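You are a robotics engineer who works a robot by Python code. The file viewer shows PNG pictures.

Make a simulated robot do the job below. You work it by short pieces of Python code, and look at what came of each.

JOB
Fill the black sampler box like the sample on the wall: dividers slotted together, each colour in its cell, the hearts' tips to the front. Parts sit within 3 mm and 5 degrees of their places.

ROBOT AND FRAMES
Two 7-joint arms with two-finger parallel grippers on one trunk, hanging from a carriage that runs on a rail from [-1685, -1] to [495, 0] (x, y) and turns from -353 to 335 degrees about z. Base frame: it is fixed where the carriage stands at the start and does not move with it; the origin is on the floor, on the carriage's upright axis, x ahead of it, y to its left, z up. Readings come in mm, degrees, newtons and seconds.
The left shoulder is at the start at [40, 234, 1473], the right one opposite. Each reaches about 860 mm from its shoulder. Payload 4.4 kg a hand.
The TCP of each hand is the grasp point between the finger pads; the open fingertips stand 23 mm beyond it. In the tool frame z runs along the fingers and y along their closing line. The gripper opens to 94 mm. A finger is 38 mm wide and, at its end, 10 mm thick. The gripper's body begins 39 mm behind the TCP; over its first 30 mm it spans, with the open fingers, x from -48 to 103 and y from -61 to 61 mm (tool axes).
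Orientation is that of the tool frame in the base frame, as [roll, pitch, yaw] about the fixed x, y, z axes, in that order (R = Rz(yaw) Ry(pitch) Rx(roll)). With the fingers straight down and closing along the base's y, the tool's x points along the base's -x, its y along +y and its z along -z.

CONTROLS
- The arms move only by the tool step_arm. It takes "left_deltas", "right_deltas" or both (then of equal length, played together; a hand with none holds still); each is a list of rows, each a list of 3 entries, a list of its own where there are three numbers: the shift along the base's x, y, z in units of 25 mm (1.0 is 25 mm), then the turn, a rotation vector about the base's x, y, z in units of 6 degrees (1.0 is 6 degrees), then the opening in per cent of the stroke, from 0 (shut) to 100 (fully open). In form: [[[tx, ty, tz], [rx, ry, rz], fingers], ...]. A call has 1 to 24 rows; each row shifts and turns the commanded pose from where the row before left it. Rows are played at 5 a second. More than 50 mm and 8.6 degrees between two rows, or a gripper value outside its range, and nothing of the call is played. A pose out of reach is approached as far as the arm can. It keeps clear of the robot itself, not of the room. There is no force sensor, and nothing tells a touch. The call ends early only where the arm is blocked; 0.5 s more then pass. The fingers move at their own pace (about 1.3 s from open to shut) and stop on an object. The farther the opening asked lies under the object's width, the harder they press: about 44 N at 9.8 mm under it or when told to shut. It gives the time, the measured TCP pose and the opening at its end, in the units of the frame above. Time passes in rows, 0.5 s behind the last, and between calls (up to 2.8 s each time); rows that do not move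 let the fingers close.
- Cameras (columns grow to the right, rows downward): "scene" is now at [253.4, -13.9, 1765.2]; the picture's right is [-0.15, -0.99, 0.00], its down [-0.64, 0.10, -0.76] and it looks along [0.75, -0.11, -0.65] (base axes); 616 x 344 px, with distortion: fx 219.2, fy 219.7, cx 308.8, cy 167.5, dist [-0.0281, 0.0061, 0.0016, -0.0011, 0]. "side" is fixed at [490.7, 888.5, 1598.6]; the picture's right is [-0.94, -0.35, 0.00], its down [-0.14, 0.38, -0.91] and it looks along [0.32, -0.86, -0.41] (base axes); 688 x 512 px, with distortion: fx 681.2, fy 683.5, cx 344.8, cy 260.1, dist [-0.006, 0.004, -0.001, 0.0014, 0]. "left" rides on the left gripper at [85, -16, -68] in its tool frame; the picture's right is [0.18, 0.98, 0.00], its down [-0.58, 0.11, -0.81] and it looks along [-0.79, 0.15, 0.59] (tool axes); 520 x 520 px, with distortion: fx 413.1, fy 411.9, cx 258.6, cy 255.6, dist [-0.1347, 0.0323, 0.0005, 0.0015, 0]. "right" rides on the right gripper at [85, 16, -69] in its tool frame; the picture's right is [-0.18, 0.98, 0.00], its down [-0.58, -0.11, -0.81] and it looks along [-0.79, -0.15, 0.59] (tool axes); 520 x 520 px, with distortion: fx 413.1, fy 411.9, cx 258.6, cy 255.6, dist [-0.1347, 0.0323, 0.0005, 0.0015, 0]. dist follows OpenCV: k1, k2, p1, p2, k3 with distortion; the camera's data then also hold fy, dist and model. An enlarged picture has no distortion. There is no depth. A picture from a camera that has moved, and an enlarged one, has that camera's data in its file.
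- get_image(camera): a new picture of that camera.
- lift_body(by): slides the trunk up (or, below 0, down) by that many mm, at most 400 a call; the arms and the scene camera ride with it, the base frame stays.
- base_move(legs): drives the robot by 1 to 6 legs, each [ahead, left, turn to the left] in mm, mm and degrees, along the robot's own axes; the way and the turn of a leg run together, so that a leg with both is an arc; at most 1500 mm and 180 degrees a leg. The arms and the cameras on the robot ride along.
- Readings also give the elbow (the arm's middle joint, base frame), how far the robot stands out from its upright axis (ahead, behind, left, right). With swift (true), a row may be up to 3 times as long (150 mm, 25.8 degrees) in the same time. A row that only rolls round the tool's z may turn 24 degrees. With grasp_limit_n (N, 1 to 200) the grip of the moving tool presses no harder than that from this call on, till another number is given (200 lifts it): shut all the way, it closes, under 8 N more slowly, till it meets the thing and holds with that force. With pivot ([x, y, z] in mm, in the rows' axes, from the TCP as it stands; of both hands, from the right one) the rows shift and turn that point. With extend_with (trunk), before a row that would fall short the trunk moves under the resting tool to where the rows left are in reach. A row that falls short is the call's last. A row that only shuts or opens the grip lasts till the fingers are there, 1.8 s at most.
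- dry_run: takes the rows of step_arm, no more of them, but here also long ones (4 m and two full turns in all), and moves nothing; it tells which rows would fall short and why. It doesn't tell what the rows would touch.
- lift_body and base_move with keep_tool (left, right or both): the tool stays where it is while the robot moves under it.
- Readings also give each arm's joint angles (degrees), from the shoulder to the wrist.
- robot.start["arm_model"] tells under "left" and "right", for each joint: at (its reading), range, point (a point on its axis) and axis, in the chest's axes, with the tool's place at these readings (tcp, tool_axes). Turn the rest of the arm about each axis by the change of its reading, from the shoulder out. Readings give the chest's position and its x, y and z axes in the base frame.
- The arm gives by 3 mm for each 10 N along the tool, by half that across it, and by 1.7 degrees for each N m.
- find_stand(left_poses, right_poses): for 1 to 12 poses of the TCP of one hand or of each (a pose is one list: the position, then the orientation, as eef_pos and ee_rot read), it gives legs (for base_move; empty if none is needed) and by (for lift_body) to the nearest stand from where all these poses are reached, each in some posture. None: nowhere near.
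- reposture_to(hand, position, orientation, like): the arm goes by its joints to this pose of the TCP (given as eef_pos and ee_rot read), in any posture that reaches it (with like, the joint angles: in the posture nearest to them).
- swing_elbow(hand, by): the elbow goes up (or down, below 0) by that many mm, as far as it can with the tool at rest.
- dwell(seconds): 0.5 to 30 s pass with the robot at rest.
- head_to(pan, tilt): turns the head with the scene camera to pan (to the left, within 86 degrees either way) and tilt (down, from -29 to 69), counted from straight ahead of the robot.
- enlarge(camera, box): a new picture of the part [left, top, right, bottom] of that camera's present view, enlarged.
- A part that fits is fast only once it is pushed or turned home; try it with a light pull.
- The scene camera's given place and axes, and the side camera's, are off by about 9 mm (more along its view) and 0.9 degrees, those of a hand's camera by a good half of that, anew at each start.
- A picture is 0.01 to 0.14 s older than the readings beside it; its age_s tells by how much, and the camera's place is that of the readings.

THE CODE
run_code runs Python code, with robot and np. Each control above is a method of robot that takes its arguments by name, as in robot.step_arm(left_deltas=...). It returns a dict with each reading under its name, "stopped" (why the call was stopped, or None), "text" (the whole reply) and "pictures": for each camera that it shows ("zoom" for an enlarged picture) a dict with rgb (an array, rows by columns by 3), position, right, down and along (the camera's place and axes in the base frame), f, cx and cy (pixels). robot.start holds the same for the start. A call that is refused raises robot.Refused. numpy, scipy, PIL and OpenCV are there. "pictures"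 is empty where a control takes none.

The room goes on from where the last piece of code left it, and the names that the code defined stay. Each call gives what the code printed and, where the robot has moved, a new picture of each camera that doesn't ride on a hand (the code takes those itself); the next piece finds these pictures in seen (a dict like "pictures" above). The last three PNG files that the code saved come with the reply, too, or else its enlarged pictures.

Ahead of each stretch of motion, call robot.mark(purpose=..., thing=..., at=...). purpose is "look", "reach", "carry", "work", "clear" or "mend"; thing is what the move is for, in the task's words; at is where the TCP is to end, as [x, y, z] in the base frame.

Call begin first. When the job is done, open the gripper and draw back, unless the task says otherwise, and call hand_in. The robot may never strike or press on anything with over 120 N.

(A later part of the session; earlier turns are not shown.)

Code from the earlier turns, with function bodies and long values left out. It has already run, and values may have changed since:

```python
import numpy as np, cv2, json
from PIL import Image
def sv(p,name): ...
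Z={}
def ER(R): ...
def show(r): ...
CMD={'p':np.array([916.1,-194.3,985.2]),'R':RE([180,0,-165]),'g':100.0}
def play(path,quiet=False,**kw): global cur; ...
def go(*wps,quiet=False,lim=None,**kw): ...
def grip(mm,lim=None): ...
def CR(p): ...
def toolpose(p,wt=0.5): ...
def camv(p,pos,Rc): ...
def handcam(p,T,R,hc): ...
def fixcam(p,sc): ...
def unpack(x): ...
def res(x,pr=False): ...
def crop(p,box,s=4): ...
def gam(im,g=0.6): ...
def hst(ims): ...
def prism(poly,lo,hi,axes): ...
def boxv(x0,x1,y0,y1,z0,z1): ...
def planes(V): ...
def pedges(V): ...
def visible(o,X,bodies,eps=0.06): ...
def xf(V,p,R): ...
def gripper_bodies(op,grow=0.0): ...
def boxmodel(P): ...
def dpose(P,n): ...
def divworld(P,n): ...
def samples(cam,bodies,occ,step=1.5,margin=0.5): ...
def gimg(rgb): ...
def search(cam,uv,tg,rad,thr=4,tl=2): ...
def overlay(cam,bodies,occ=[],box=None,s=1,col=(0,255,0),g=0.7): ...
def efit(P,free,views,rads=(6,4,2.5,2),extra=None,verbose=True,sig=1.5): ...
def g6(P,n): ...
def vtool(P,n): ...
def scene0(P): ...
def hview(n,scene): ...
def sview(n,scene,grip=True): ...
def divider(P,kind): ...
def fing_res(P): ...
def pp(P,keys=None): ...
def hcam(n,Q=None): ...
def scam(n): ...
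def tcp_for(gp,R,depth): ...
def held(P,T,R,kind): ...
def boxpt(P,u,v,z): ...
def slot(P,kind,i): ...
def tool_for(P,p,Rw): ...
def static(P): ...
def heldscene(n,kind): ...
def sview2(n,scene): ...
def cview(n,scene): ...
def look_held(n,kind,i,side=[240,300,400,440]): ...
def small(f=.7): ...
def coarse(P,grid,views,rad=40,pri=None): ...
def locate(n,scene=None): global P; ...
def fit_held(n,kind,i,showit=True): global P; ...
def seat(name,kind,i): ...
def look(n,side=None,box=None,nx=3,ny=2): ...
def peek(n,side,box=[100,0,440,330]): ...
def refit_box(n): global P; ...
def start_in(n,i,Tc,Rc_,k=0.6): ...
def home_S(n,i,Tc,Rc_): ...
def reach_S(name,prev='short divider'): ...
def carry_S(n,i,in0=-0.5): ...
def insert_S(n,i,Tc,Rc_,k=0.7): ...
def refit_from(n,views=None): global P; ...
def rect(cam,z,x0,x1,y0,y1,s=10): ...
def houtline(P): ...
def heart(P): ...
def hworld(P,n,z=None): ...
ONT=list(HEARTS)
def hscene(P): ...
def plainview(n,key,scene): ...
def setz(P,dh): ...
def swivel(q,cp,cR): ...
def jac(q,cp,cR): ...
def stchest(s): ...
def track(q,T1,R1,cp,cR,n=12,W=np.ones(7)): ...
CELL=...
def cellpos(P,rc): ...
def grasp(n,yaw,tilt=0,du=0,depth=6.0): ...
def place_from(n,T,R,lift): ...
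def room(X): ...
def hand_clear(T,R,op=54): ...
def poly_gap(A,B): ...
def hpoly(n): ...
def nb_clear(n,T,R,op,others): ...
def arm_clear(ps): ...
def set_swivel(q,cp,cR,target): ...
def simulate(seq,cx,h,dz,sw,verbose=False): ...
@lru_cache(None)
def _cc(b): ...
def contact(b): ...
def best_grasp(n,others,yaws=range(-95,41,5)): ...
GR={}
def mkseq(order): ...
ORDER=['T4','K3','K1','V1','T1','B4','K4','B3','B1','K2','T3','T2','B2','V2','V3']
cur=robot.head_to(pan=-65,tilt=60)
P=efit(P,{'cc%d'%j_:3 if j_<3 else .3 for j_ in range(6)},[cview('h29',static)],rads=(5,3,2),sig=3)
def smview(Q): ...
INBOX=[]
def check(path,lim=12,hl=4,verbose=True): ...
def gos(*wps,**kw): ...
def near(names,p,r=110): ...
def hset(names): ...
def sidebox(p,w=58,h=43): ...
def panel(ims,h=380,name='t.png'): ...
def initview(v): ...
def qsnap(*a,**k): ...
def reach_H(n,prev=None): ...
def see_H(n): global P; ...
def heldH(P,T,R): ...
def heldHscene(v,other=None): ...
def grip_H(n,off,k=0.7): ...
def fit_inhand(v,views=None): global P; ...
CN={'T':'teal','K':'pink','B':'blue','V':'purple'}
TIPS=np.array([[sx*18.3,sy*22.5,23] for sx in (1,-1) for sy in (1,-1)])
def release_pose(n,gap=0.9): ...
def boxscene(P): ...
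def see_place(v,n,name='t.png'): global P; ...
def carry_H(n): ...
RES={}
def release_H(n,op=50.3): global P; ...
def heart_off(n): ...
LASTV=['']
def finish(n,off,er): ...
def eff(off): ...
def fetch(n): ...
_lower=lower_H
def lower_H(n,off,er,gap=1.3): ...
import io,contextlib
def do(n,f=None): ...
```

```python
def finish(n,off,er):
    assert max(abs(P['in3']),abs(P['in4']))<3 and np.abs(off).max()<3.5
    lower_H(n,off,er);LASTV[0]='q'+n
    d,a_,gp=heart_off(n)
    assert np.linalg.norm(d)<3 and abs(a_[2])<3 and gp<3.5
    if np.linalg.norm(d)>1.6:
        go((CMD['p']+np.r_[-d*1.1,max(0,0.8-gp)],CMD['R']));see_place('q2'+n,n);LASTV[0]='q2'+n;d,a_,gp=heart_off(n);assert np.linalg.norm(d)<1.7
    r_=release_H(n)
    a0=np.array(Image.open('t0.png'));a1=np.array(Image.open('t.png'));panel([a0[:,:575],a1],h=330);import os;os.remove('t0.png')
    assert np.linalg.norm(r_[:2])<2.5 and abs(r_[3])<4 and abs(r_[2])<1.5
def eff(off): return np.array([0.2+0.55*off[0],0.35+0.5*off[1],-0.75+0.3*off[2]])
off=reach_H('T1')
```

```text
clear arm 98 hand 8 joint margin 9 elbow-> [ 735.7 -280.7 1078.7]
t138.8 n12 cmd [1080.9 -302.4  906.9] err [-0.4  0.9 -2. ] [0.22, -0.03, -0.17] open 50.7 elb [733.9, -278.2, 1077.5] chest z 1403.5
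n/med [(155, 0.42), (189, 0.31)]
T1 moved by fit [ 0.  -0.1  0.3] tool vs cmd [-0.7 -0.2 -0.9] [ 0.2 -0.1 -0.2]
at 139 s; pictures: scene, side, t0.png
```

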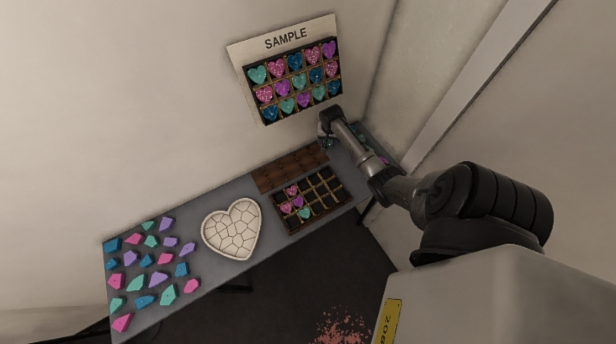

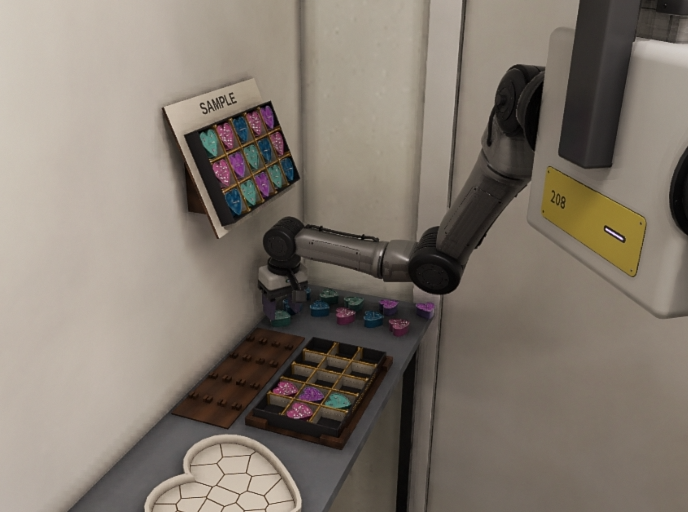

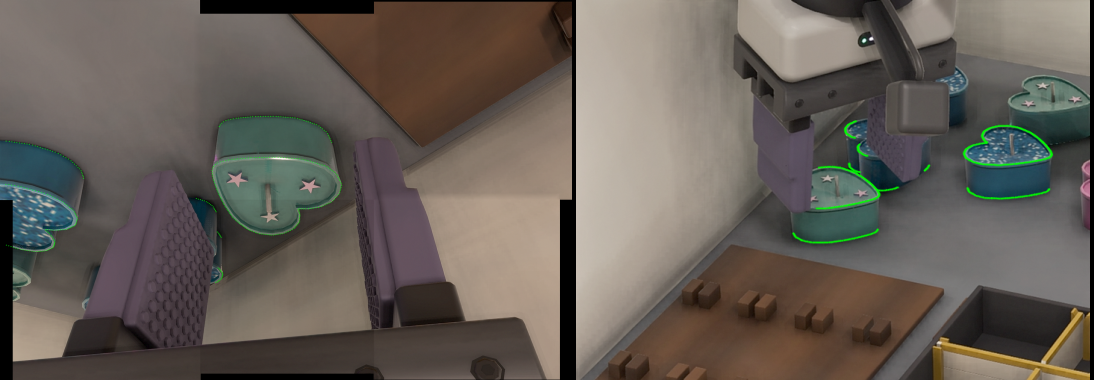

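```python
def rest(n,off):
    grip_H(n,eff(off)*[1,1,0.5],k=1)
    qsnap('g'+n,'right');initview('g'+n);fit_inhand('g'+n)
    assert abs(P['in2'])<2 and abs(P['in5'])<8
    finish(n,*carry_H(n))
do('T1',lambda:rest('T1',off))
```

```text
clear arm 99 hand 8 joint margin 29 elbow-> [ 737.2 -275.8 1077.7]
t140.1 n4 cmd [1081.2 -302.7  888.4] err [ 0.3  1.7 -1.5] [0.14, 0.02, -0.19] open 50.7 elb [734.3, -273.9, 1077.7] chest z 1403.5
t141.3 n1 cmd [1081.2 -302.7  888.4] err [ 0.3  1.8 -1.4] [0.14, 0.02, -0.19] open 41.5 elb [734.3, -273.9, 1077.7] chest z 1403.5
opening 41.5 expected 43.0
n/med [(86, 0.31)]
in0 -0.51(0.17), in1 0.54(0.09), in2 -0.85(0.19), in3 0.60(0.31), in4 0.18(0.18), in5 0.81(0.37)
clear arm 99 hand 9 joint margin 13 elbow-> [ 637.5 -120.4 1034.8]
t144.7 n15 cmd [946.    9.3 925.4] err [-0.2 -0.2 -0.2] [0.06, 0.06, -0.34] open 41.5 elb [639.2, -121.9, 1034.9] chest z 1403.5
n/med [(74, 0.38)]
in0 -0.38(0.19), in1 0.58(0.11), in2 -0.96(0.22), in3 0.73(0.33), in4 0.25(0.19), in5 0.97(0.37)
n/med [(846, 0.25), (665, 0.17)]
heart off cell [1.06, -0.59, 32.05] rot [-0.1  0.2 -0.5] tips over grid 17.7 tool vs cmd [ 1.2 -0.7 -0.2] [ 0.   0.1 -0.3]
clear arm 206 hand 70 joint margin 15 elbow-> [ 636.2 -125.6 1034. ]
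t145.9 n4 cmd [945.1   9.1 909.6] err [ 0.2  1.1 -0.7] [-0.07, 0.18, -0.06] open 41.5 elb [635.7, -124.4, 1030.7] chest z 1403.5
n/med [(69, 0.38)]
in0 -0.36(0.24), in1 0.60(0.11), in2 -1.00(0.26), in3 0.86(0.33), in4 0.25(0.20), in5 1.23(0.41)
n/med [(576, 0.29), (561, 0.17)]
heart off cell [0.1, 0.09, 16.01] rot [-0.1  0.3 -0.2] tips over grid 1.6 tool vs cmd [ 1.1  0.  -0.5] [-0.   0.3 -0.1]
t146.7 n1 cmd [945.1   9.1 909.6] err [ 0.1  1.  -0.8] [-0.07, 0.18, -0.06] open 50.5 elb [635.7, -124.4, 1030.7] chest z 1403.5
n/med [(62, 0.68), (18, 1.09)]
SETTLED T1 dx dy dz yaw [ 1.  -2.2 -1.7 -1.1]

Traceback (most recent call last):
  File "code74", line 15, in do
    with contextlib.redirect_stdout(buf): (f or (lambda:finish(n,*fetch(n))))()
                                          ~~~~~~~~~~~~~~~~~~~~~~~~~~~~~~~~~~~^^
  File "code76", line 7, in <lambda>
    do('T1',lambda:rest('T1',off))
                   ~~~~^^^^^^^^^^
  File "code76", line 6, in rest
    finish(n,*carry_H(n))
    ~~~~~~^^^^^^^^^^^^^^^
  File "code75", line 11, in finish
    assert np.linalg.norm(r_[:2])<2.5 and abs(r_[3])<4 and abs(r_[2])<1.5
           ^^^^^^^^^^^^^^^^^^^^^^^^^^^^^^^^^^^^^^^^^^^^^^^^^^^^^^^^^^^^^^
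AssertionError
at 147 s; pictures: scene, side, t.png
```

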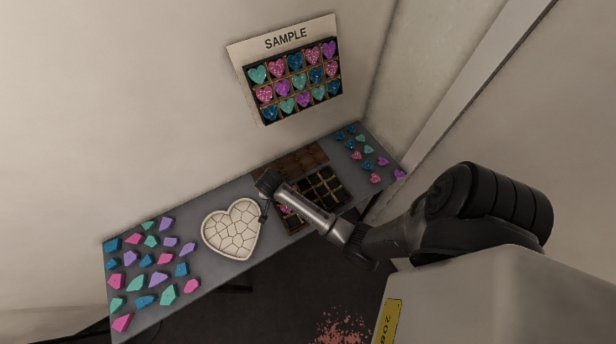

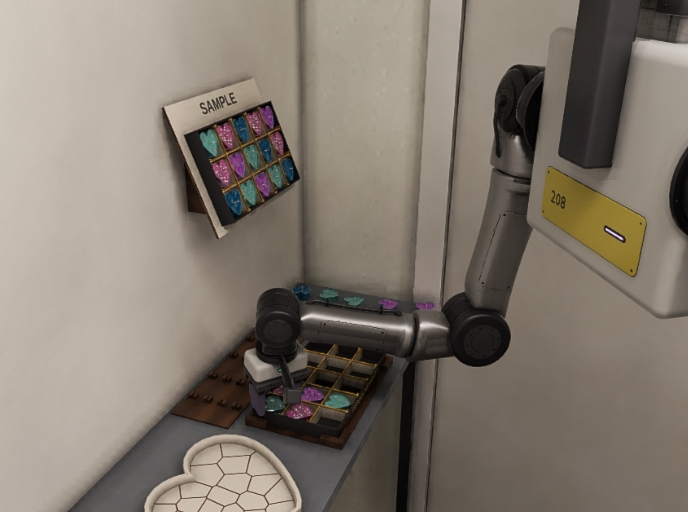

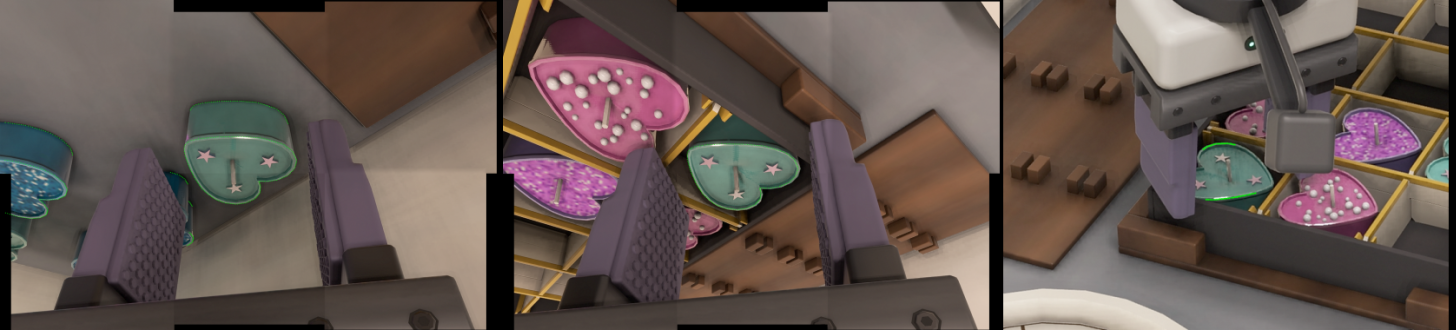

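```python
v='rT1';n='T1';c_=cellpos(P,CELL[n]);Q=dict(P);Q[n+'_x'],Q[n+'_y'],Q[n+'_z']=c_+[0,0,.4];Q[n+'_a']=P['byaw']
cam,B,occ=hview(v,boxscene)(Q);cam2,B2,occ2=sview2(v,boxscene)(Q)
sv(hst([overlay(cam,B,occ,box=(560,330,1120,800),s=1.3),overlay(cam2,B2,occ2,box=(220,160,480,380),s=2.8)]),'t.png')
```

```text
at 147 s; pictures: t.png
```

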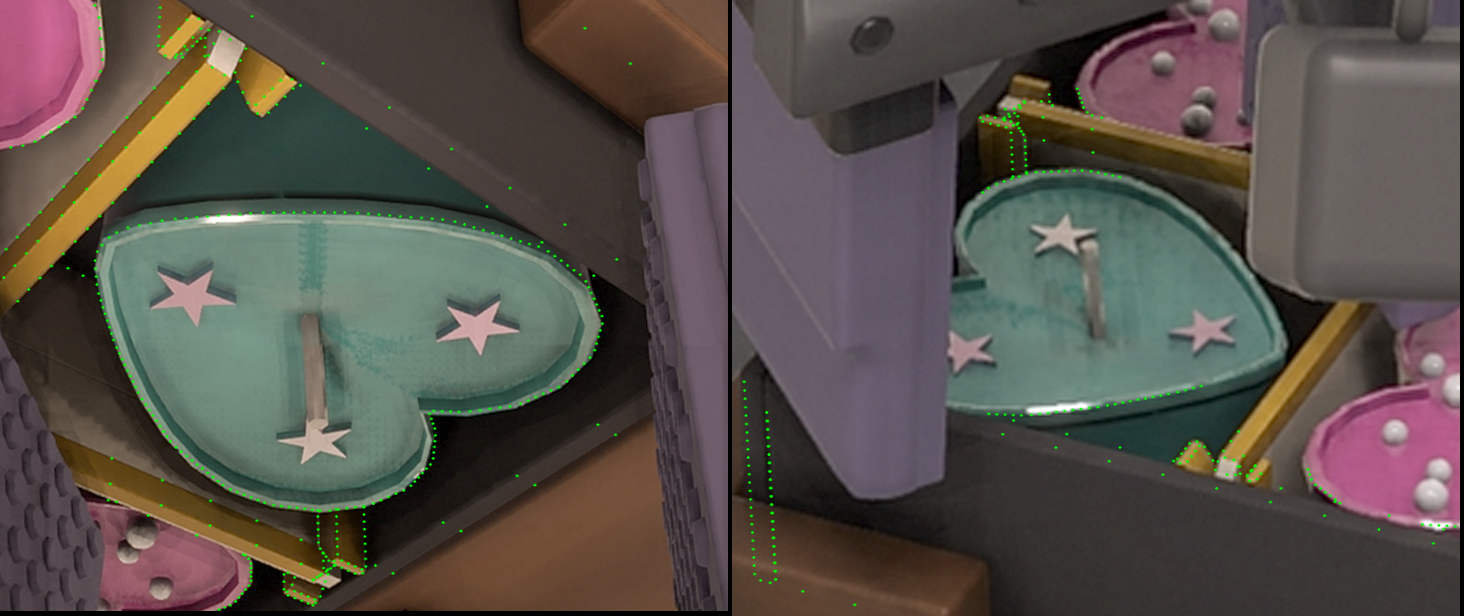

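```python
def settle_fit(v,n):
    global P
    c_=cellpos(P,CELL[n])
    def V1_(P):
        cam,B,occ=hview(v,hset([n]))(P);return cam,B,occ+[V for V,u in static(P)]
    def V2_(P):
        cam,B,occ=sview2(v,hset([n]))(P);return cam,B,occ+[V for V,u in static(P)]
    best=None
    for mode in (0,1):
        Q=dict(P);Q[n+'_x'],Q[n+'_y'],Q[n+'_z']=c_+[0,0,.4];Q[n+'_a']=P['byaw']
        if mode: Q=coarse(Q,{n+'_x':np.arange(-3.5,3.51,.2),n+'_y':np.arange(-3.5,3.51,.2),n+'_a':np.arange(-10,10.1,1)},[V1_,V2_],rad=70)
        Q=efit(Q,{n+'_x':3,n+'_y':3,n+'_z':0.4,n+'_a':8},[V1_,V2_],rads=(8,5,3,2),sig=2,verbose=False)
        sc_=0
        for V in (V1_,V2_):
            cam,B,occ=V(Q);ia,ib,t,uv,tg=samples(cam,B,occ)
            if len(uv): ok,m_,nr,gg=search(cam,uv,tg,2);sc_+=(ok*np.exp(-0.5*((m_-uv)**2).sum(1)/0.6)*np.sqrt(np.minimum(gg,50))).sum()
        if best is None or sc_>best[0]: best=(sc_,Q)
    P=best[1];RES[n]=np.r_[np.array([P[n+'_x'],P[n+'_y'],P[n+'_z']])-c_,P[n+'_a']-P['byaw']];print('SETTLED',n,'dx dy dz yaw',RES[n],'score',round(best[0]))
    panel([overlay(*V1_(P)),overlay(*V2_(P))],name='t.png');return RES[n]
def release_H(n,op=50.3):
    global P
    robot.mark(purpose='clear',thing=CN[n[0]]+' heart',at=[float(x) for x in CMD['p']+[0,0,25]])
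    grip(op)
    v='r'+n;qsnap(v,'right');qsnap(v+'s','side',sidebox(cellpos(P,CELL[n])+[0,0,8]));fr=initview(v)
    c_=cellpos(P,CELL[n]);P[n+'_x'],P[n+'_y'],P[n+'_z']=c_;P[n+'_a']=P['byaw']
    def V0_(P):
        cam,B,occ=hview(v,boxscene)(P);return cam,B,occ+[V for V,u in hworld(P,n)]
    g_=np.arange(-2.6,2.61,0.2);P=coarse(P,{v+'_%d'%j_:g_ for j_ in range(3)},[V0_]);P=efit(P,fr,[V0_],rads=(4,2),sig=3,verbose=False)
    r_=settle_fit(v,n);INBOX.append(n);return r_
settle_fit('rT1','T1')
do('B4')
```

```text
SETTLED T1 dx dy dz yaw [-0.  -0.2  0.5 -0.9] score 386
clear arm 90 hand 66 joint margin 13 elbow-> [ 573.4 -359.  1079.5]
B4 moved by fit [-0.1 -0.2 -0. ] tool vs cmd [-2.8  1.1 -1.2] [ 0.1 -0.3 -0.3]
clear arm 91 hand 84 joint margin 22 elbow-> [ 576.3 -355.  1077.4]
opening 41.3 expected 43.0
clear arm 88 hand 84 joint margin 7 elbow-> [ 564.1 -145.2 1029.2]
heart off cell [0.46, 1.35, 27.19] rot [ 0.2  0.4 -0.6] tips over grid 17.6 tool vs cmd [ 0.5  1.2 -0.3] [ 0.3  0.  -0.4]
clear arm 279 hand 131 joint margin 11 elbow-> [ 559.4 -145.1 1029.4]
heart off cell [-1.02, 0.03, 11.66] rot [-0.3  0.1 -0.4] tips over grid 1.5 tool vs cmd [-0.5  0.7 -0.5] [ 0.2 -0.1 -0.3]
SETTLED B4 dx dy dz yaw [-0.3 -0.1  0.4  0.4] score 604
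in0 -0.69(0.14), in1 0.69(0.08), in2 -0.36(0.18), in3 0.82(0.36), in4 0.61(0.20), in5 0.89(0.34)
t157.7 n1 cmd [851.5   0.9 907.4] err [-2.2  0.5  0.5] [0.15, 0.08, -0.22] open 50.4 elb [561.0, -144.2, 1027.9] chest z 1403.7
at 158 s; pictures: scene, side, t.png
```

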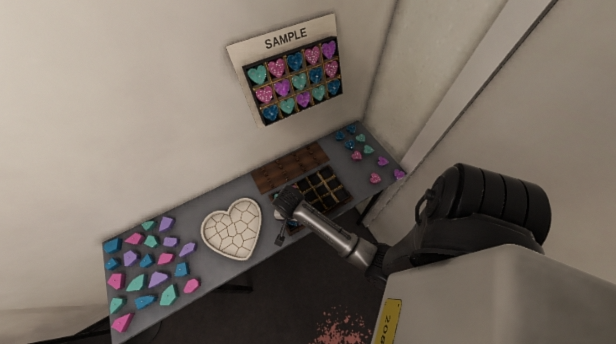

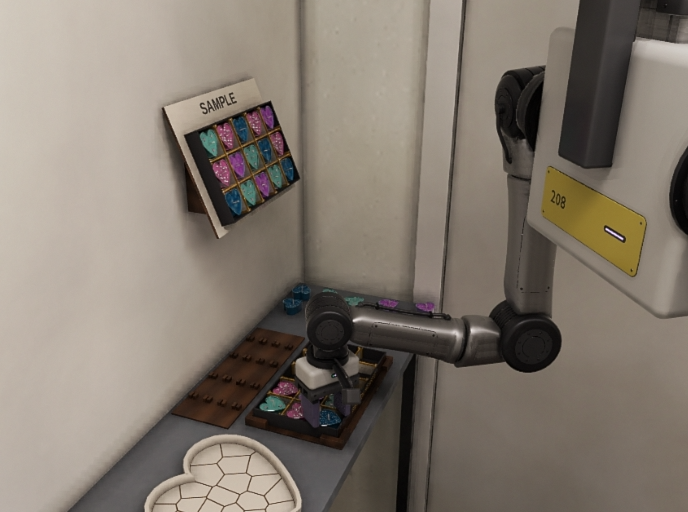

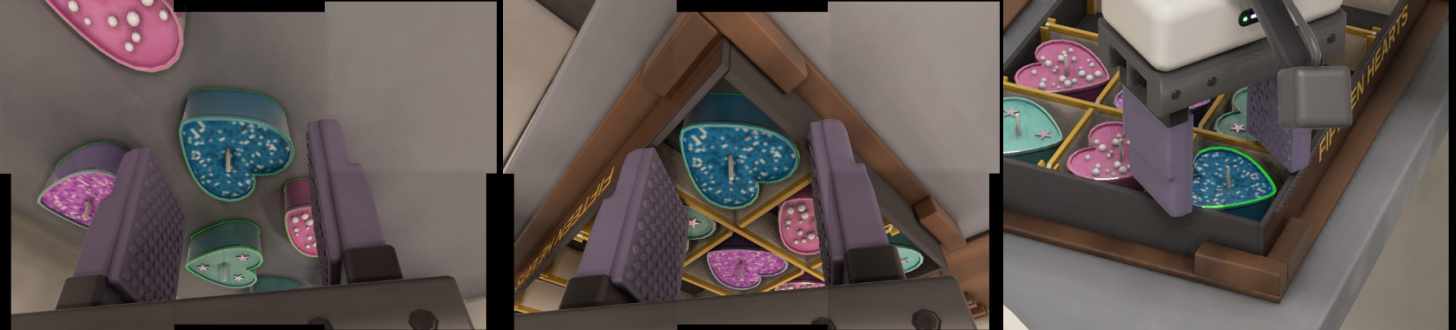

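```python
def predict(order):
    cp,cR=stchest(cur);q=np.array(cur['right_joint angles'])
    for n,T,R in mkseq(order):
        q=track(q,T+[0,0,40],R,cp,cR,n=8);ps=jac(q,cp,cR)[3]
        print(n,round(arm_clear(ps)),'sw',round(swivel(q,cp,cR)),'j2',round(q[1]),'j6',round(q[5]),end=' | ' if n[-1]!='p' else '\n')
predict(ORDER[6:])
```

```text
K4 30 sw 63 j2 23 j6 -87 | K4p 162 sw 25 j2 14 j6 -106
B3 96 sw 35 j2 32 j6 -94 | B3p 163 sw 25 j2 8 j6 -105
B1 64 sw 45 j2 41 j6 -84 | B1p 191 sw 13 j2 10 j6 -106
K2 73 sw 44 j2 28 j6 -94 | K2p 191 sw 17 j2 13 j6 -107
T3 13 sw 61 j2 39 j6 -84 | T3p 175 sw 21 j2 9 j6 -106
T2 48 sw 42 j2 39 j6 -89 | T2p 208 sw 16 j2 11 j6 -108
B2 20 sw 59 j2 49 j6 -71 | B2p 241 sw 8 j2 4 j6 -110
V2 34 sw 56 j2 26 j6 -89 | V2p 192 sw 16 j2 12 j6 -107
V3 82 sw 49 j2 11 j6 -92 | V3p 180 sw 18 j2 11 j6 -104
at 158 s; pictures: none, as the robot has not moved
```

```python
do('K4');import shutil;shutil.copy('t.png','u.png')
do('B3')
```

```text
clear arm 39 hand 85 joint margin 9 elbow-> [ 513.6 -409.4 1123.6]
K4 moved by fit [ 0.1 -0.2  0.2] tool vs cmd [-2.   1.  -1.5] [ 0.3  0.  -0.2]
clear arm 39 hand 84 joint margin 27 elbow-> [ 516.8 -406.  1119.5]
opening 41.2 expected 43.0
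clear arm 33 hand 81 joint margin 11 elbow-> [ 586.3 -280.4 1044.3]
heart off cell [-1.49, 0.19, 26.17] rot [ 0.1 -0.  -0.3] tips over grid 16.2 tool vs cmd [-1.5  0.2 -1.7] [ 0.2 -0.  -0.2]
clear arm 169 hand 85 joint margin 13 elbow-> [ 584.8 -278.5 1043.8]
heart off cell [-1.03, -0.18, 10.82] rot [-0.3  0.5 -1.3] tips over grid 1.0 tool vs cmd [-1.8  0.2 -1.5] [ 0.2  0.1 -0.3]
SETTLED K4 dx dy dz yaw [-0.7 -0.4  0.4  0. ] score 599
in0 -0.33(0.17), in1 0.53(0.09), in2 -0.44(0.21), in3 0.69(0.33), in4 0.34(0.24), in5 0.81(0.36)
t168.7 n1 cmd [ 904.1 -207.5  907.6] err [-1.   2.1 -1.1] [0.13, -0.01, -0.24] open 50.1 elb [583.4, -277.3, 1043.7] chest z 1403.2
clear arm 99 hand 24 joint margin 13 elbow-> [ 700.1 -342.4 1091. ]
B3 moved by fit [-0.1 -0.   0.1] tool vs cmd [-1.3  1.1 -1.3] [ 0.1 -0.1 -0.2]
clear arm 100 hand 53 joint margin 24 elbow-> [ 702.8 -337.4 1089.3]
opening 41.5 expected 43.0
clear arm 99 hand 18 joint margin 11 elbow-> [ 530.2 -280.7 1048.3]
heart off cell [-0.31, -0.26, 25.63] rot [-0.   0.  -0.6] tips over grid 15.8 tool vs cmd [-0.3 -0.4 -2. ] [ 0.2 -0.2 -0.5]
clear arm 170 hand 135 joint margin 14 elbow-> [ 527.7 -278.1 1048. ]
heart off cell [-0.69, 0.63, 9.04] rot [-0.3 -0.5 -0.7] tips over grid 0.5 tool vs cmd [-0.8  0.6 -2. ] [ 0.1 -0.1 -0.4]
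SETTLED B3 dx dy dz yaw [-0.2 -0.1  0.1  0.5] score 363
in0 0.43(0.22), in1 1.04(0.11), in2 0.91(0.25), in3 0.43(0.36), in4 -0.05(0.29), in5 1.89(0.42)
t178.7 n1 cmd [ 847.3 -204.4  907.8] err [-1.4  1.7 -0.9] [0.03, -0.09, -0.33] open 50.4 elb [528.2, -276.5, 1046.7] chest z 1403.1
at 179 s; pictures: scene, side, u.png, t.png
```

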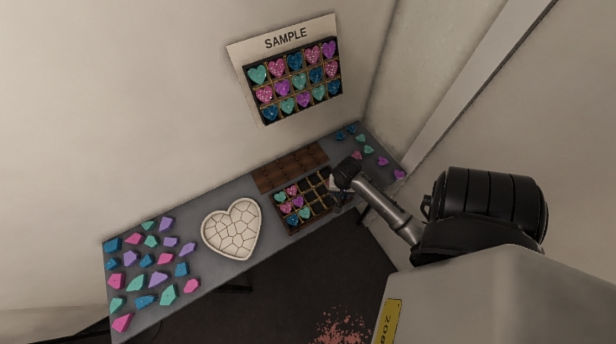

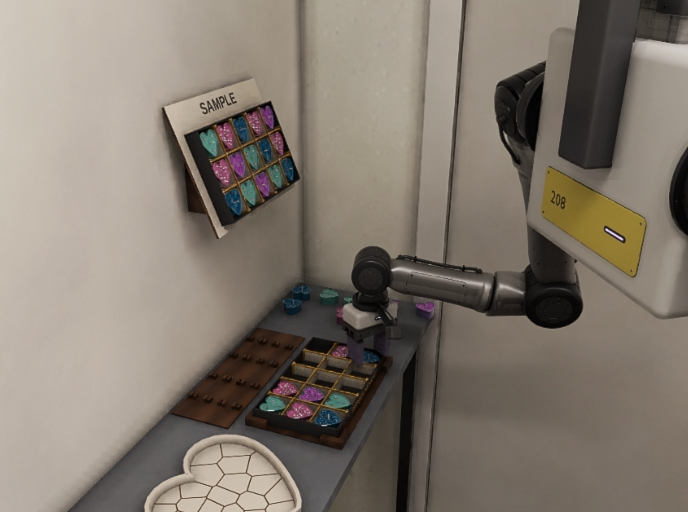

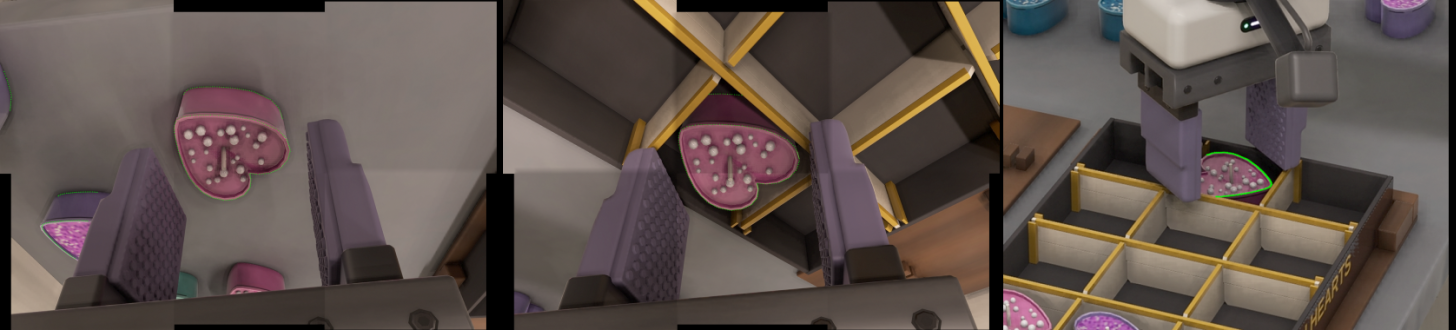

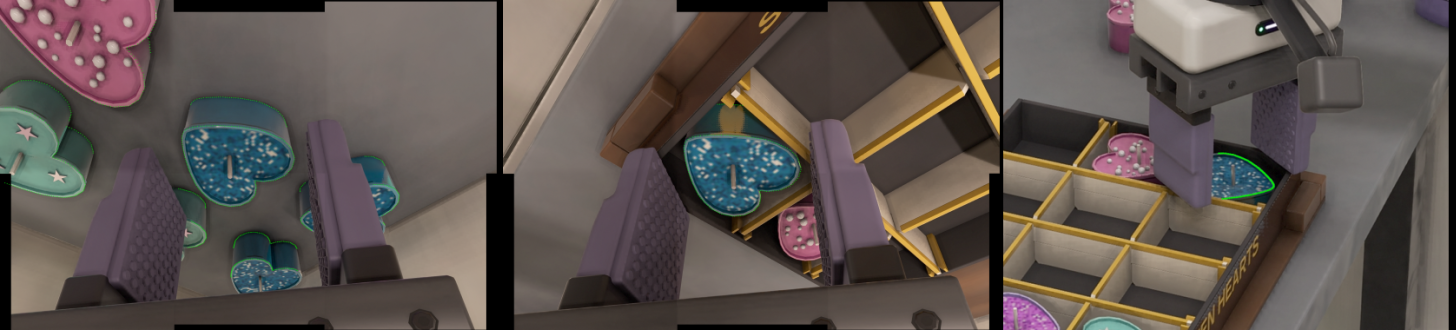

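```python
def eff(off): return np.array([-0.15+0.6*off[0],0.4+0.45*off[1],-0.6+0.55*off[2]])
do('B1');shutil.copy('t.png','u.png')
do('K2')
```

```text
clear arm 66 hand 9 joint margin 13 elbow-> [ 746.  -360.8 1123.9]
B1 moved by fit [ 0.2 -0.1 -0. ] tool vs cmd [-0.9 -0.3 -0.7] [-0.2  0.  -0.3]
clear arm 73 hand 8 joint margin 35 elbow-> [ 750.3 -353.1 1121.3]
opening 41.3 expected 43.1
clear arm 66 hand 8 joint margin 11 elbow-> [ 639.1 -211.7 1033.9]
heart off cell [0.84, 1.24, 27.71] rot [-0.5  0.3  0. ] tips over grid 17.1 tool vs cmd [ 0.2  0.8 -0.7] [ 0.1 -0.1 -0.4]
clear arm 203 hand 60 joint margin 13 elbow-> [ 633.4 -210.2 1033. ]
heart off cell [-0.85, 0.55, 13.37] rot [-0.1  0.1 -0.1] tips over grid 2.7 tool vs cmd [-0.9  1.3  0.5] [ 0.  -0.  -0.1]
SETTLED B1 dx dy dz yaw [-1.5  1.2  0.4  1. ] score 432
in0 -1.68(0.20), in1 0.61(0.10), in2 1.24(0.21), in3 0.93(0.38), in4 1.23(0.21), in5 1.37(0.46)
t189.0 n1 cmd [947.  -96.7 908.9] err [-0.7  2.   0.1] [-0.02, -0.12, -0.13] open 50.7 elb [633.7, -211.2, 1031.0] chest z 1403.1
clear arm 81 hand 46 joint margin 13 elbow-> [ 622.7 -367.4 1086.5]
K2 moved by fit [ 0.3 -0.3 -0.1] tool vs cmd [-2.1  1.2 -0.9] [ 0.3  0.  -0.2]
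clear arm 85 hand 70 joint margin 23 elbow-> [ 625.5 -360.1 1082.4]
opening 42.0 expected 43.3
clear arm 82 hand 39 joint margin 9 elbow-> [ 633.2 -232.7 1036.1]
heart off cell [0.36, 1.28, 26.97] rot [-0.1  0.4 -0.6] tips over grid 17.2 tool vs cmd [ 0.3  1.1 -0.7] [ 0.2  0.  -0.1]
clear arm 201 hand 55 joint margin 12 elbow-> [ 629.3 -232.2 1035.6]
heart off cell [-0.11, 0.2, 11.07] rot [-0.1  0.1 -0.2] tips over grid 1.1 tool vs cmd [-0.1  1.1 -1.1] [ 0.1  0.  -0.1]
SETTLED K2 dx dy dz yaw [ 0.2  0.8  0.5 -1.2] score 559
in0 -0.29(0.23), in1 0.39(0.11), in2 -0.10(0.24), in3 0.88(0.34), in4 0.11(0.23), in5 1.07(0.42)
t198.9 n1 cmd [ 945.1 -146.3  907.4] err [ 0.2  1.5 -0.9] [0.02, 0.01, -0.11] open 49.9 elb [631.3, -230.3, 1032.1] chest z 1403.1
at 199 s; pictures: scene, side, u.png, t.png
```

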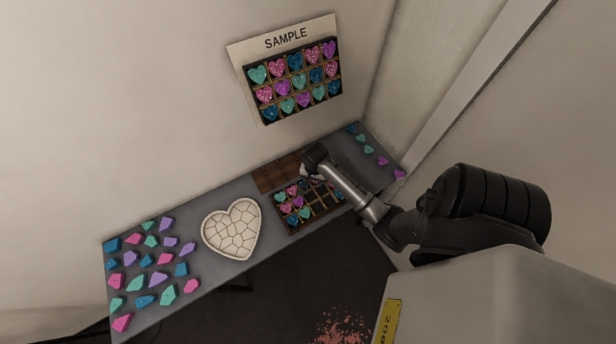

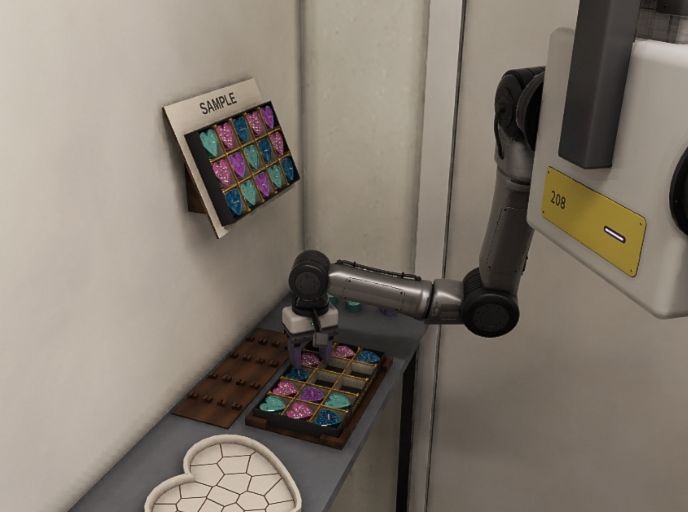

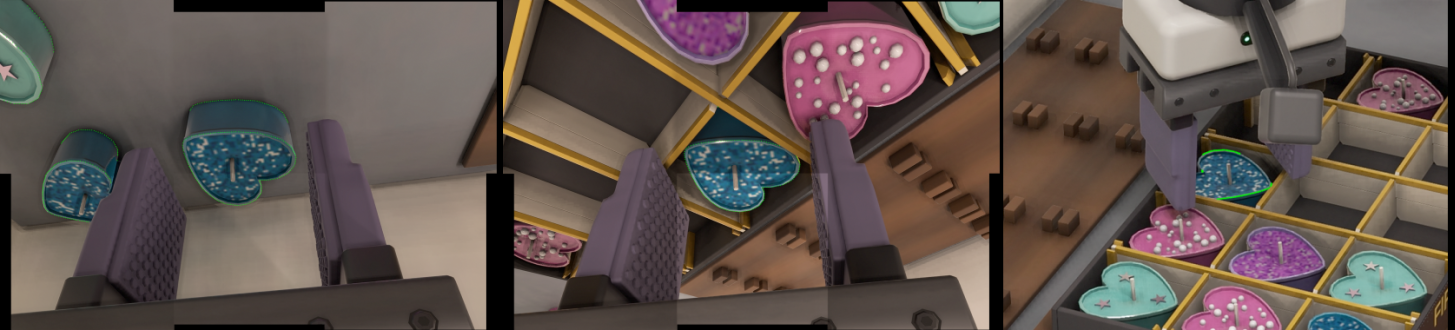

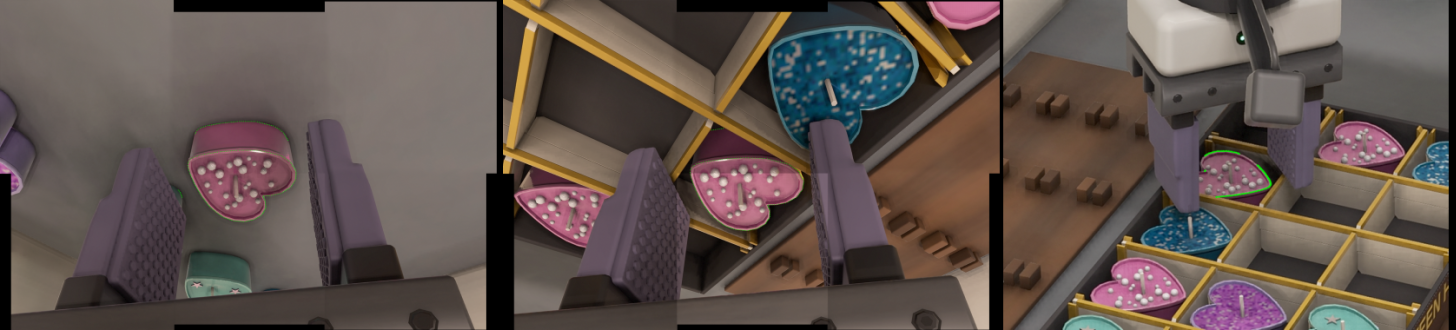

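```python
ORDER2=['T2','T3','B2','V2','V3'];GR['T3']=(P['T3_a']-90,0,0);GR['V2']=(P['V2_a']-90,0,0)
left=list(ORDER2)
for n in ORDER2:
    T,R,w_=grasp(n,*GR[n]);print(n,np.round(GR[n],1),'neigh',round(nb_clear(n,T,R,w_+7,left),1),'wall',round(hand_clear(T,R,w_+7),1),'b',round(GR[n][0]-P[n+'_a']),np.array([P[n+'_x'],P[n+'_y'],P[n+'_a']]));left.remove(n)
predict(ORDER2)
# door frame seen from the heart pictures
c_=hcam('aK3');k_=1134/380
sv(gam(cv2.resize(Z['aK3']['rgb'],None,fx=.6,fy=.6,interpolation=cv2.INTER_AREA)),'t.png')
```

```text
T2 [-35   0   0] neigh 10.0 wall 45.9 b -37 [1025.5 -448.8    2.2]
T3 [-43.4   0.    0. ] neigh 13.2 wall 52.3 b -90 [ 958.7 -439.7   46.6]
B2 [22  9  8] neigh 99 wall 8.2 b -81 [1096.5 -447.2  103.1]
V2 [-44.   0.   0.] neigh 18.7 wall 11.2 b -90 [ 879.8 -454.5   46. ]
V3 [-92   8   7] neigh 99 wall 8.6 b -37 [ 795.7 -468.5  -54.7]
T2 51 sw 40 j2 38 j6 -90 | T2p 221 sw 14 j2 9 j6 -108
T3 50 sw 41 j2 29 j6 -93 | T3p 279 sw 0 j2 -7 j6 -109
B2 21 sw 58 j2 49 j6 -72 | B2p 242 sw 8 j2 3 j6 -110
V2 37 sw 55 j2 26 j6 -89 | V2p 192 sw 15 j2 11 j6 -108
V3 83 sw 47 j2 11 j6 -93 | V3p 184 sw 17 j2 10 j6 -104
at 199 s; pictures: t.png
```

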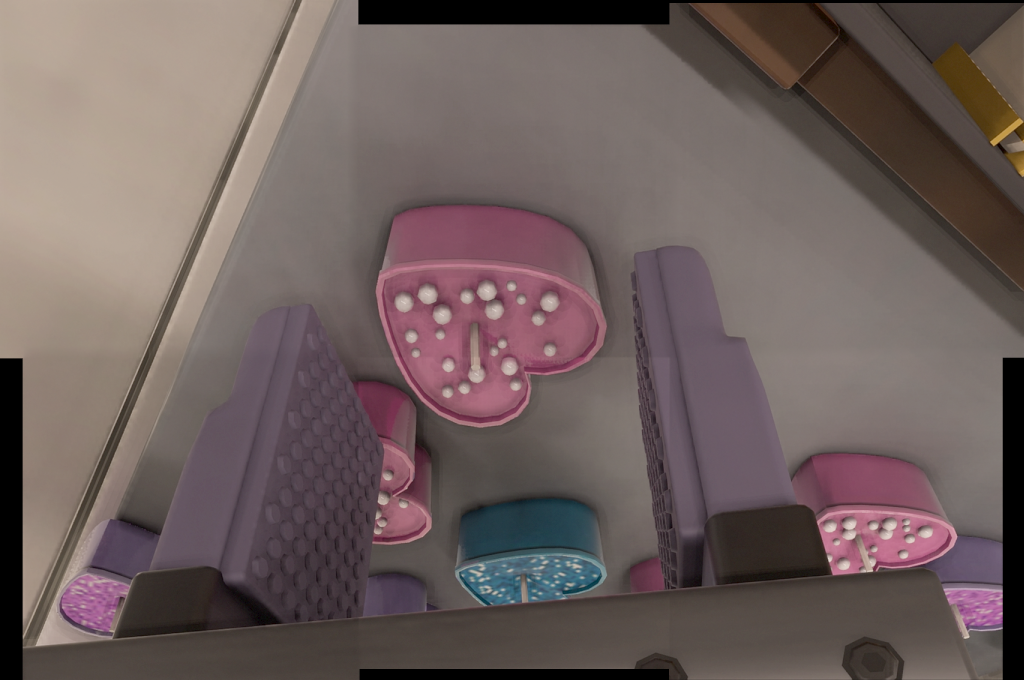

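```python
do('T2');shutil.copy('t.png','u.png')
do('T3')
```

```text
clear arm 55 hand 21 joint margin 11 elbow-> [ 714.2 -371.4 1114.8]
T2 moved by fit [ 0.  -0.1  0.4] tool vs cmd [-1.6  1.9 -2.1] [ 0.3  0.  -0.4]
clear arm 55 hand 45 joint margin 29 elbow-> [ 719.8 -366.8 1115.2]
opening 41.7 expected 43.0
clear arm 54 hand 18 joint margin 9 elbow-> [ 603.1 -227.2 1033.3]
heart off cell [0.71, 2.67, 25.75] rot [-0.2  0.3 -0.6] tips over grid 16.1 tool vs cmd [ 0.8  2.6 -1.8] [-0.1  0.1 -0.4]
clear arm 219 hand 87 joint margin 11 elbow-> [ 600.5 -230.2 1032.7]
heart off cell [0.38, -0.97, 10.81] rot [ 0.4 -0.1 -0.1] tips over grid 1.1 tool vs cmd [ 0.7  0.5 -1.8] [ 0.2  0.1 -0.3]
SETTLED T2 dx dy dz yaw [ 0.2 -0.9  0.4 -0.7] score 632
in0 -0.34(0.16), in1 0.60(0.09), in2 -0.07(0.20), in3 0.55(0.38), in4 0.22(0.21), in5 0.45(0.39)
t209.3 n1 cmd [ 902.3 -103.7  908.1] err [ 0.1  2.7 -0.7] [0.21, 0.16, -0.24] open 50.3 elb [600.7, -226.8, 1032.8] chest z 1403.0
clear arm 52 hand 51 joint margin 11 elbow-> [ 638.8 -377.1 1095.1]
T3 moved by fit [-0.1  0.2  0.2] tool vs cmd [-1.4  0.8 -0.6] [ 0.1 -0.2 -0.1]
clear arm 53 hand 52 joint margin 25 elbow-> [ 642.7 -370.1 1091.3]
opening 42.4 expected 43.2
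clear arm 52 hand 52 joint margin 7 elbow-> [ 524. -167. 1032.]
heart off cell [-0.21, 0.75, 27.92] rot [ 0.1  0.1 -0.5] tips over grid 17.7 tool vs cmd [-0.3  0.6 -0.2] [ 0.1 -0.1 -0.3]
clear arm 279 hand 134 joint margin 11 elbow-> [ 521.6 -170.1 1033.3]
heart off cell [-0.79, -0.87, 8.44] rot [-0.2  0.8 -1. ] tips over grid 1.1 tool vs cmd [-0.5  1.8 -0.9] [ 0.1  0.  -0.1]
SETTLED T3 dx dy dz yaw [-0.7  0.8  0.6  0. ] score 527
in0 -1.32(0.20), in1 -0.06(0.08), in2 1.90(0.26), in3 0.77(0.30), in4 0.47(0.22), in5 1.28(0.39)
t219.7 n1 cmd [ 846.9 -157.   907. ] err [ 1.1  2.2 -0.7] [0.03, 0.0, -0.06] open 50.5 elb [521.2, -164.2, 1034.7] chest z 1404.0
at 220 s; pictures: scene, side, u.png, t.png
```

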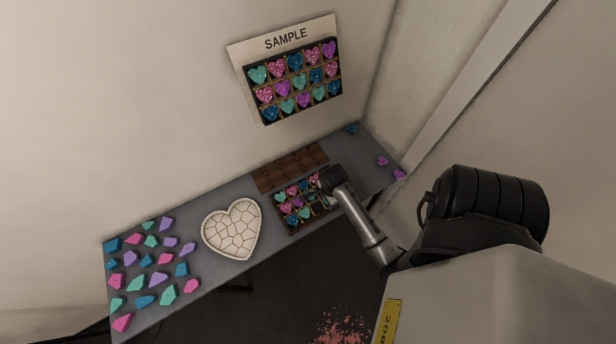

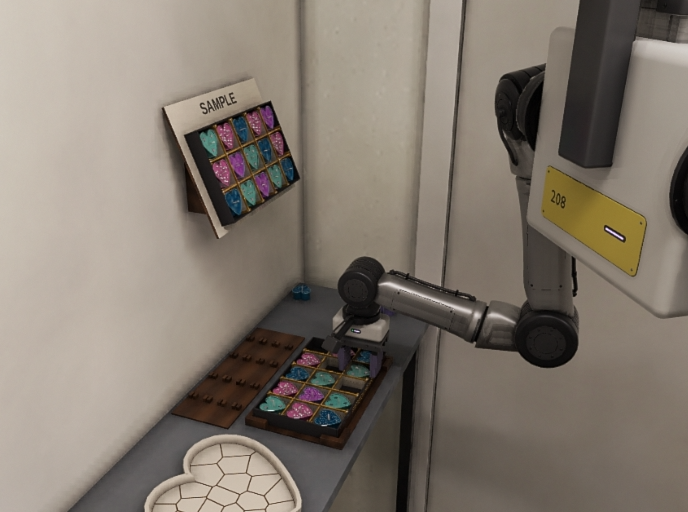

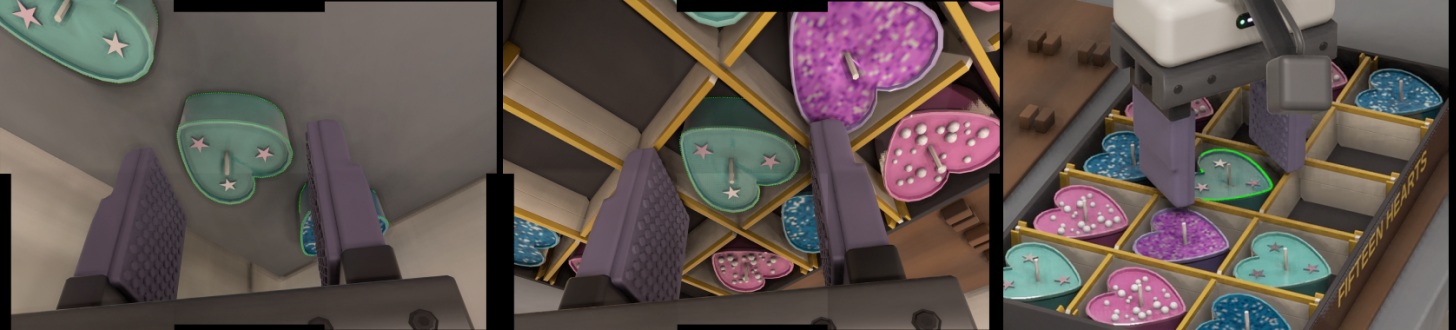

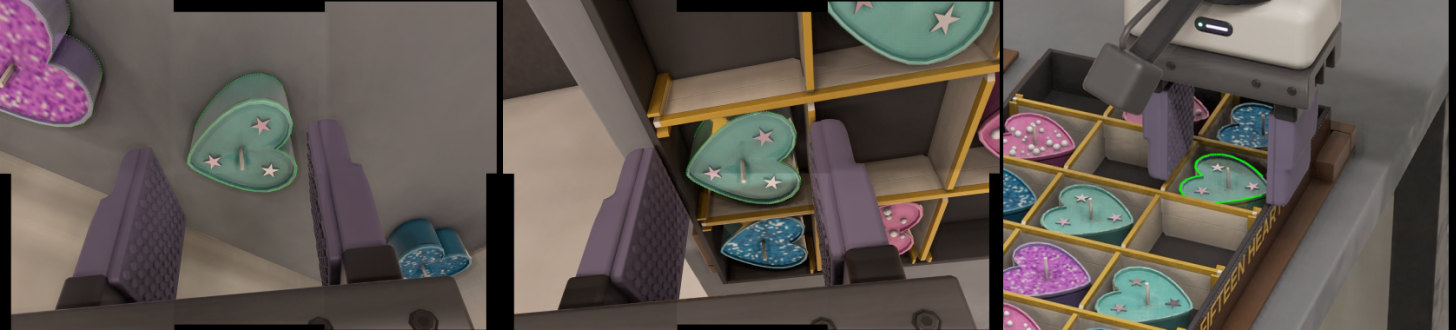

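```python
predict(['V3','B2','V2'])
T,R,w_=grasp('V3',*GR['V3']);print(nb_clear('V3',T,R,w_+7,ONT))
off=reach_H('V3')
```

```text
V3 95 sw 41 j2 8 j6 -95 | V3p 212 sw 10 j2 5 j6 -104
B2 17 sw 61 j2 50 j6 -70 | B2p 228 sw 11 j2 6 j6 -110
V2 25 sw 58 j2 28 j6 -87 | V2p 190 sw 19 j2 13 j6 -107
24.960420188764974
clear arm 99 hand 9 joint margin 10 elbow-> [ 495.6 -322.3 1072.4]
t222.5 n12 cmd [ 800.5 -460.8  907.1] err [ 1.5  0.5 -0.2] [0.1, -0.0, -0.4] open 50.5 elb [495.2, -322.7, 1074.1] chest z 1403.7
n/med [(143, 0.35), (181, 0.29)]
V3 moved by fit [ 0.4 -0.2 -0.9] tool vs cmd [-1.2  0.5 -0.4] [ 0.1  0.  -0.4]
at 223 s; pictures: scene, side, t0.png
```

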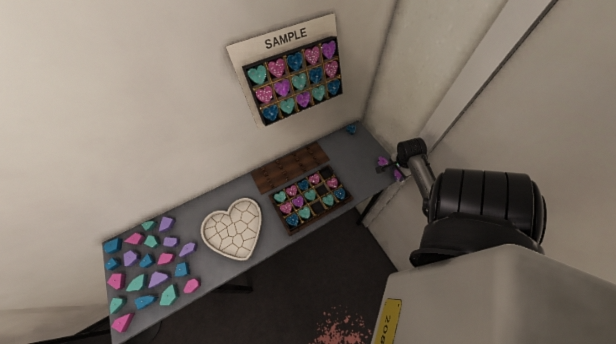

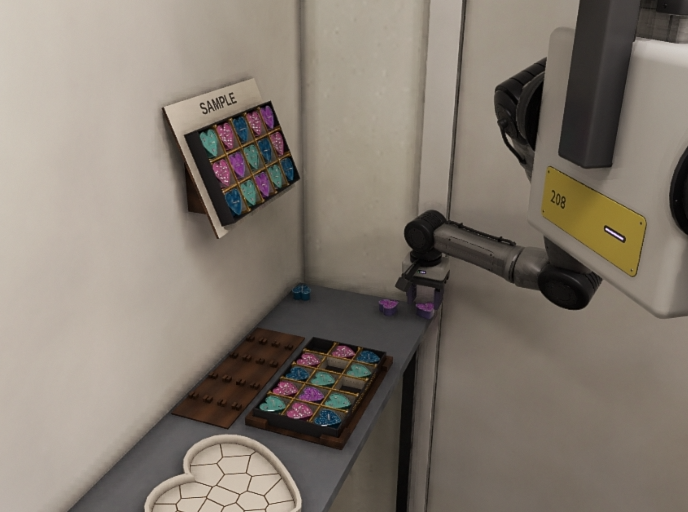

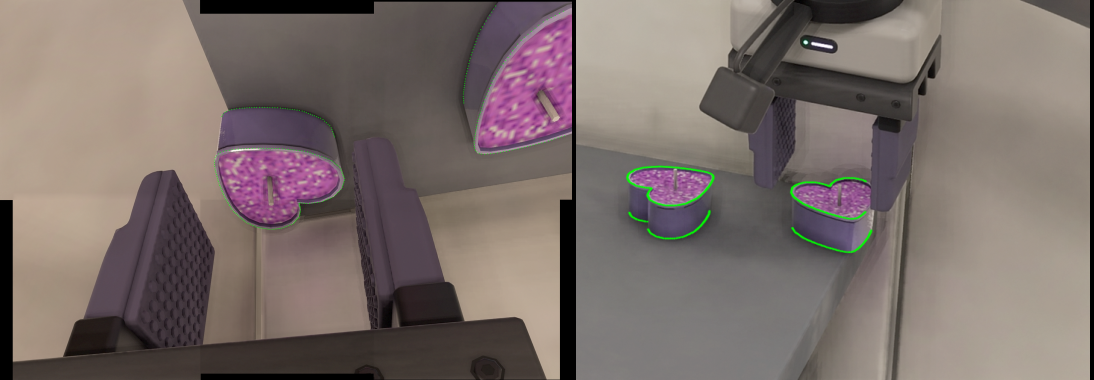

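```python
do('V3',lambda:rest('V3',off))
predict(['B2','V2']);predict(['V2','B2'])
```

```text
clear arm 98 hand 7 joint margin 24 elbow-> [ 499.3 -319.5 1069.9]
opening 41.3 expected 43.0
clear arm 99 hand 8 joint margin 13 elbow-> [ 540.4 -238.1 1036.9]
heart off cell [0.4, 1.01, 31.22] rot [-0.3  0.1 -0.9] tips over grid 17.5 tool vs cmd [ 0.6  0.9 -0.4] [-0.2 -0.1 -0.5]
clear arm 209 hand 154 joint margin 15 elbow-> [ 537.2 -239.6 1037.2]
heart off cell [0.21, -0.07, 15.01] rot [ 0.   0.  -0.2] tips over grid 1.2 tool vs cmd [ 0.4  0.7 -0.8] [-0.1 -0.  -0.4]
SETTLED V3 dx dy dz yaw [ 1.6 -0.6  0.4  0.4] score 603
in0 -0.98(0.19), in1 0.62(0.09), in2 -0.55(0.21), in3 0.72(0.30), in4 0.18(0.20), in5 0.86(0.35)
t230.3 n1 cmd [843.1 -97.2 909.5] err [ 2.   1.1 -0.6] [0.16, -0.01, -0.27] open 50.3 elb [537.0, -239.4, 1034.1] chest z 1403.4
B2 15 sw 62 j2 51 j6 -70 | B2p 222 sw 13 j2 7 j6 -110
V2 21 sw 60 j2 29 j6 -87 | V2p 184 sw 20 j2 14 j6 -106
V2 41 sw 52 j2 25 j6 -90 | V2p 193 sw 13 j2 10 j6 -108
B2 17 sw 61 j2 50 j6 -70 | B2p 227 sw 11 j2 6 j6 -110
at 230 s; pictures: scene, side, t.png
```

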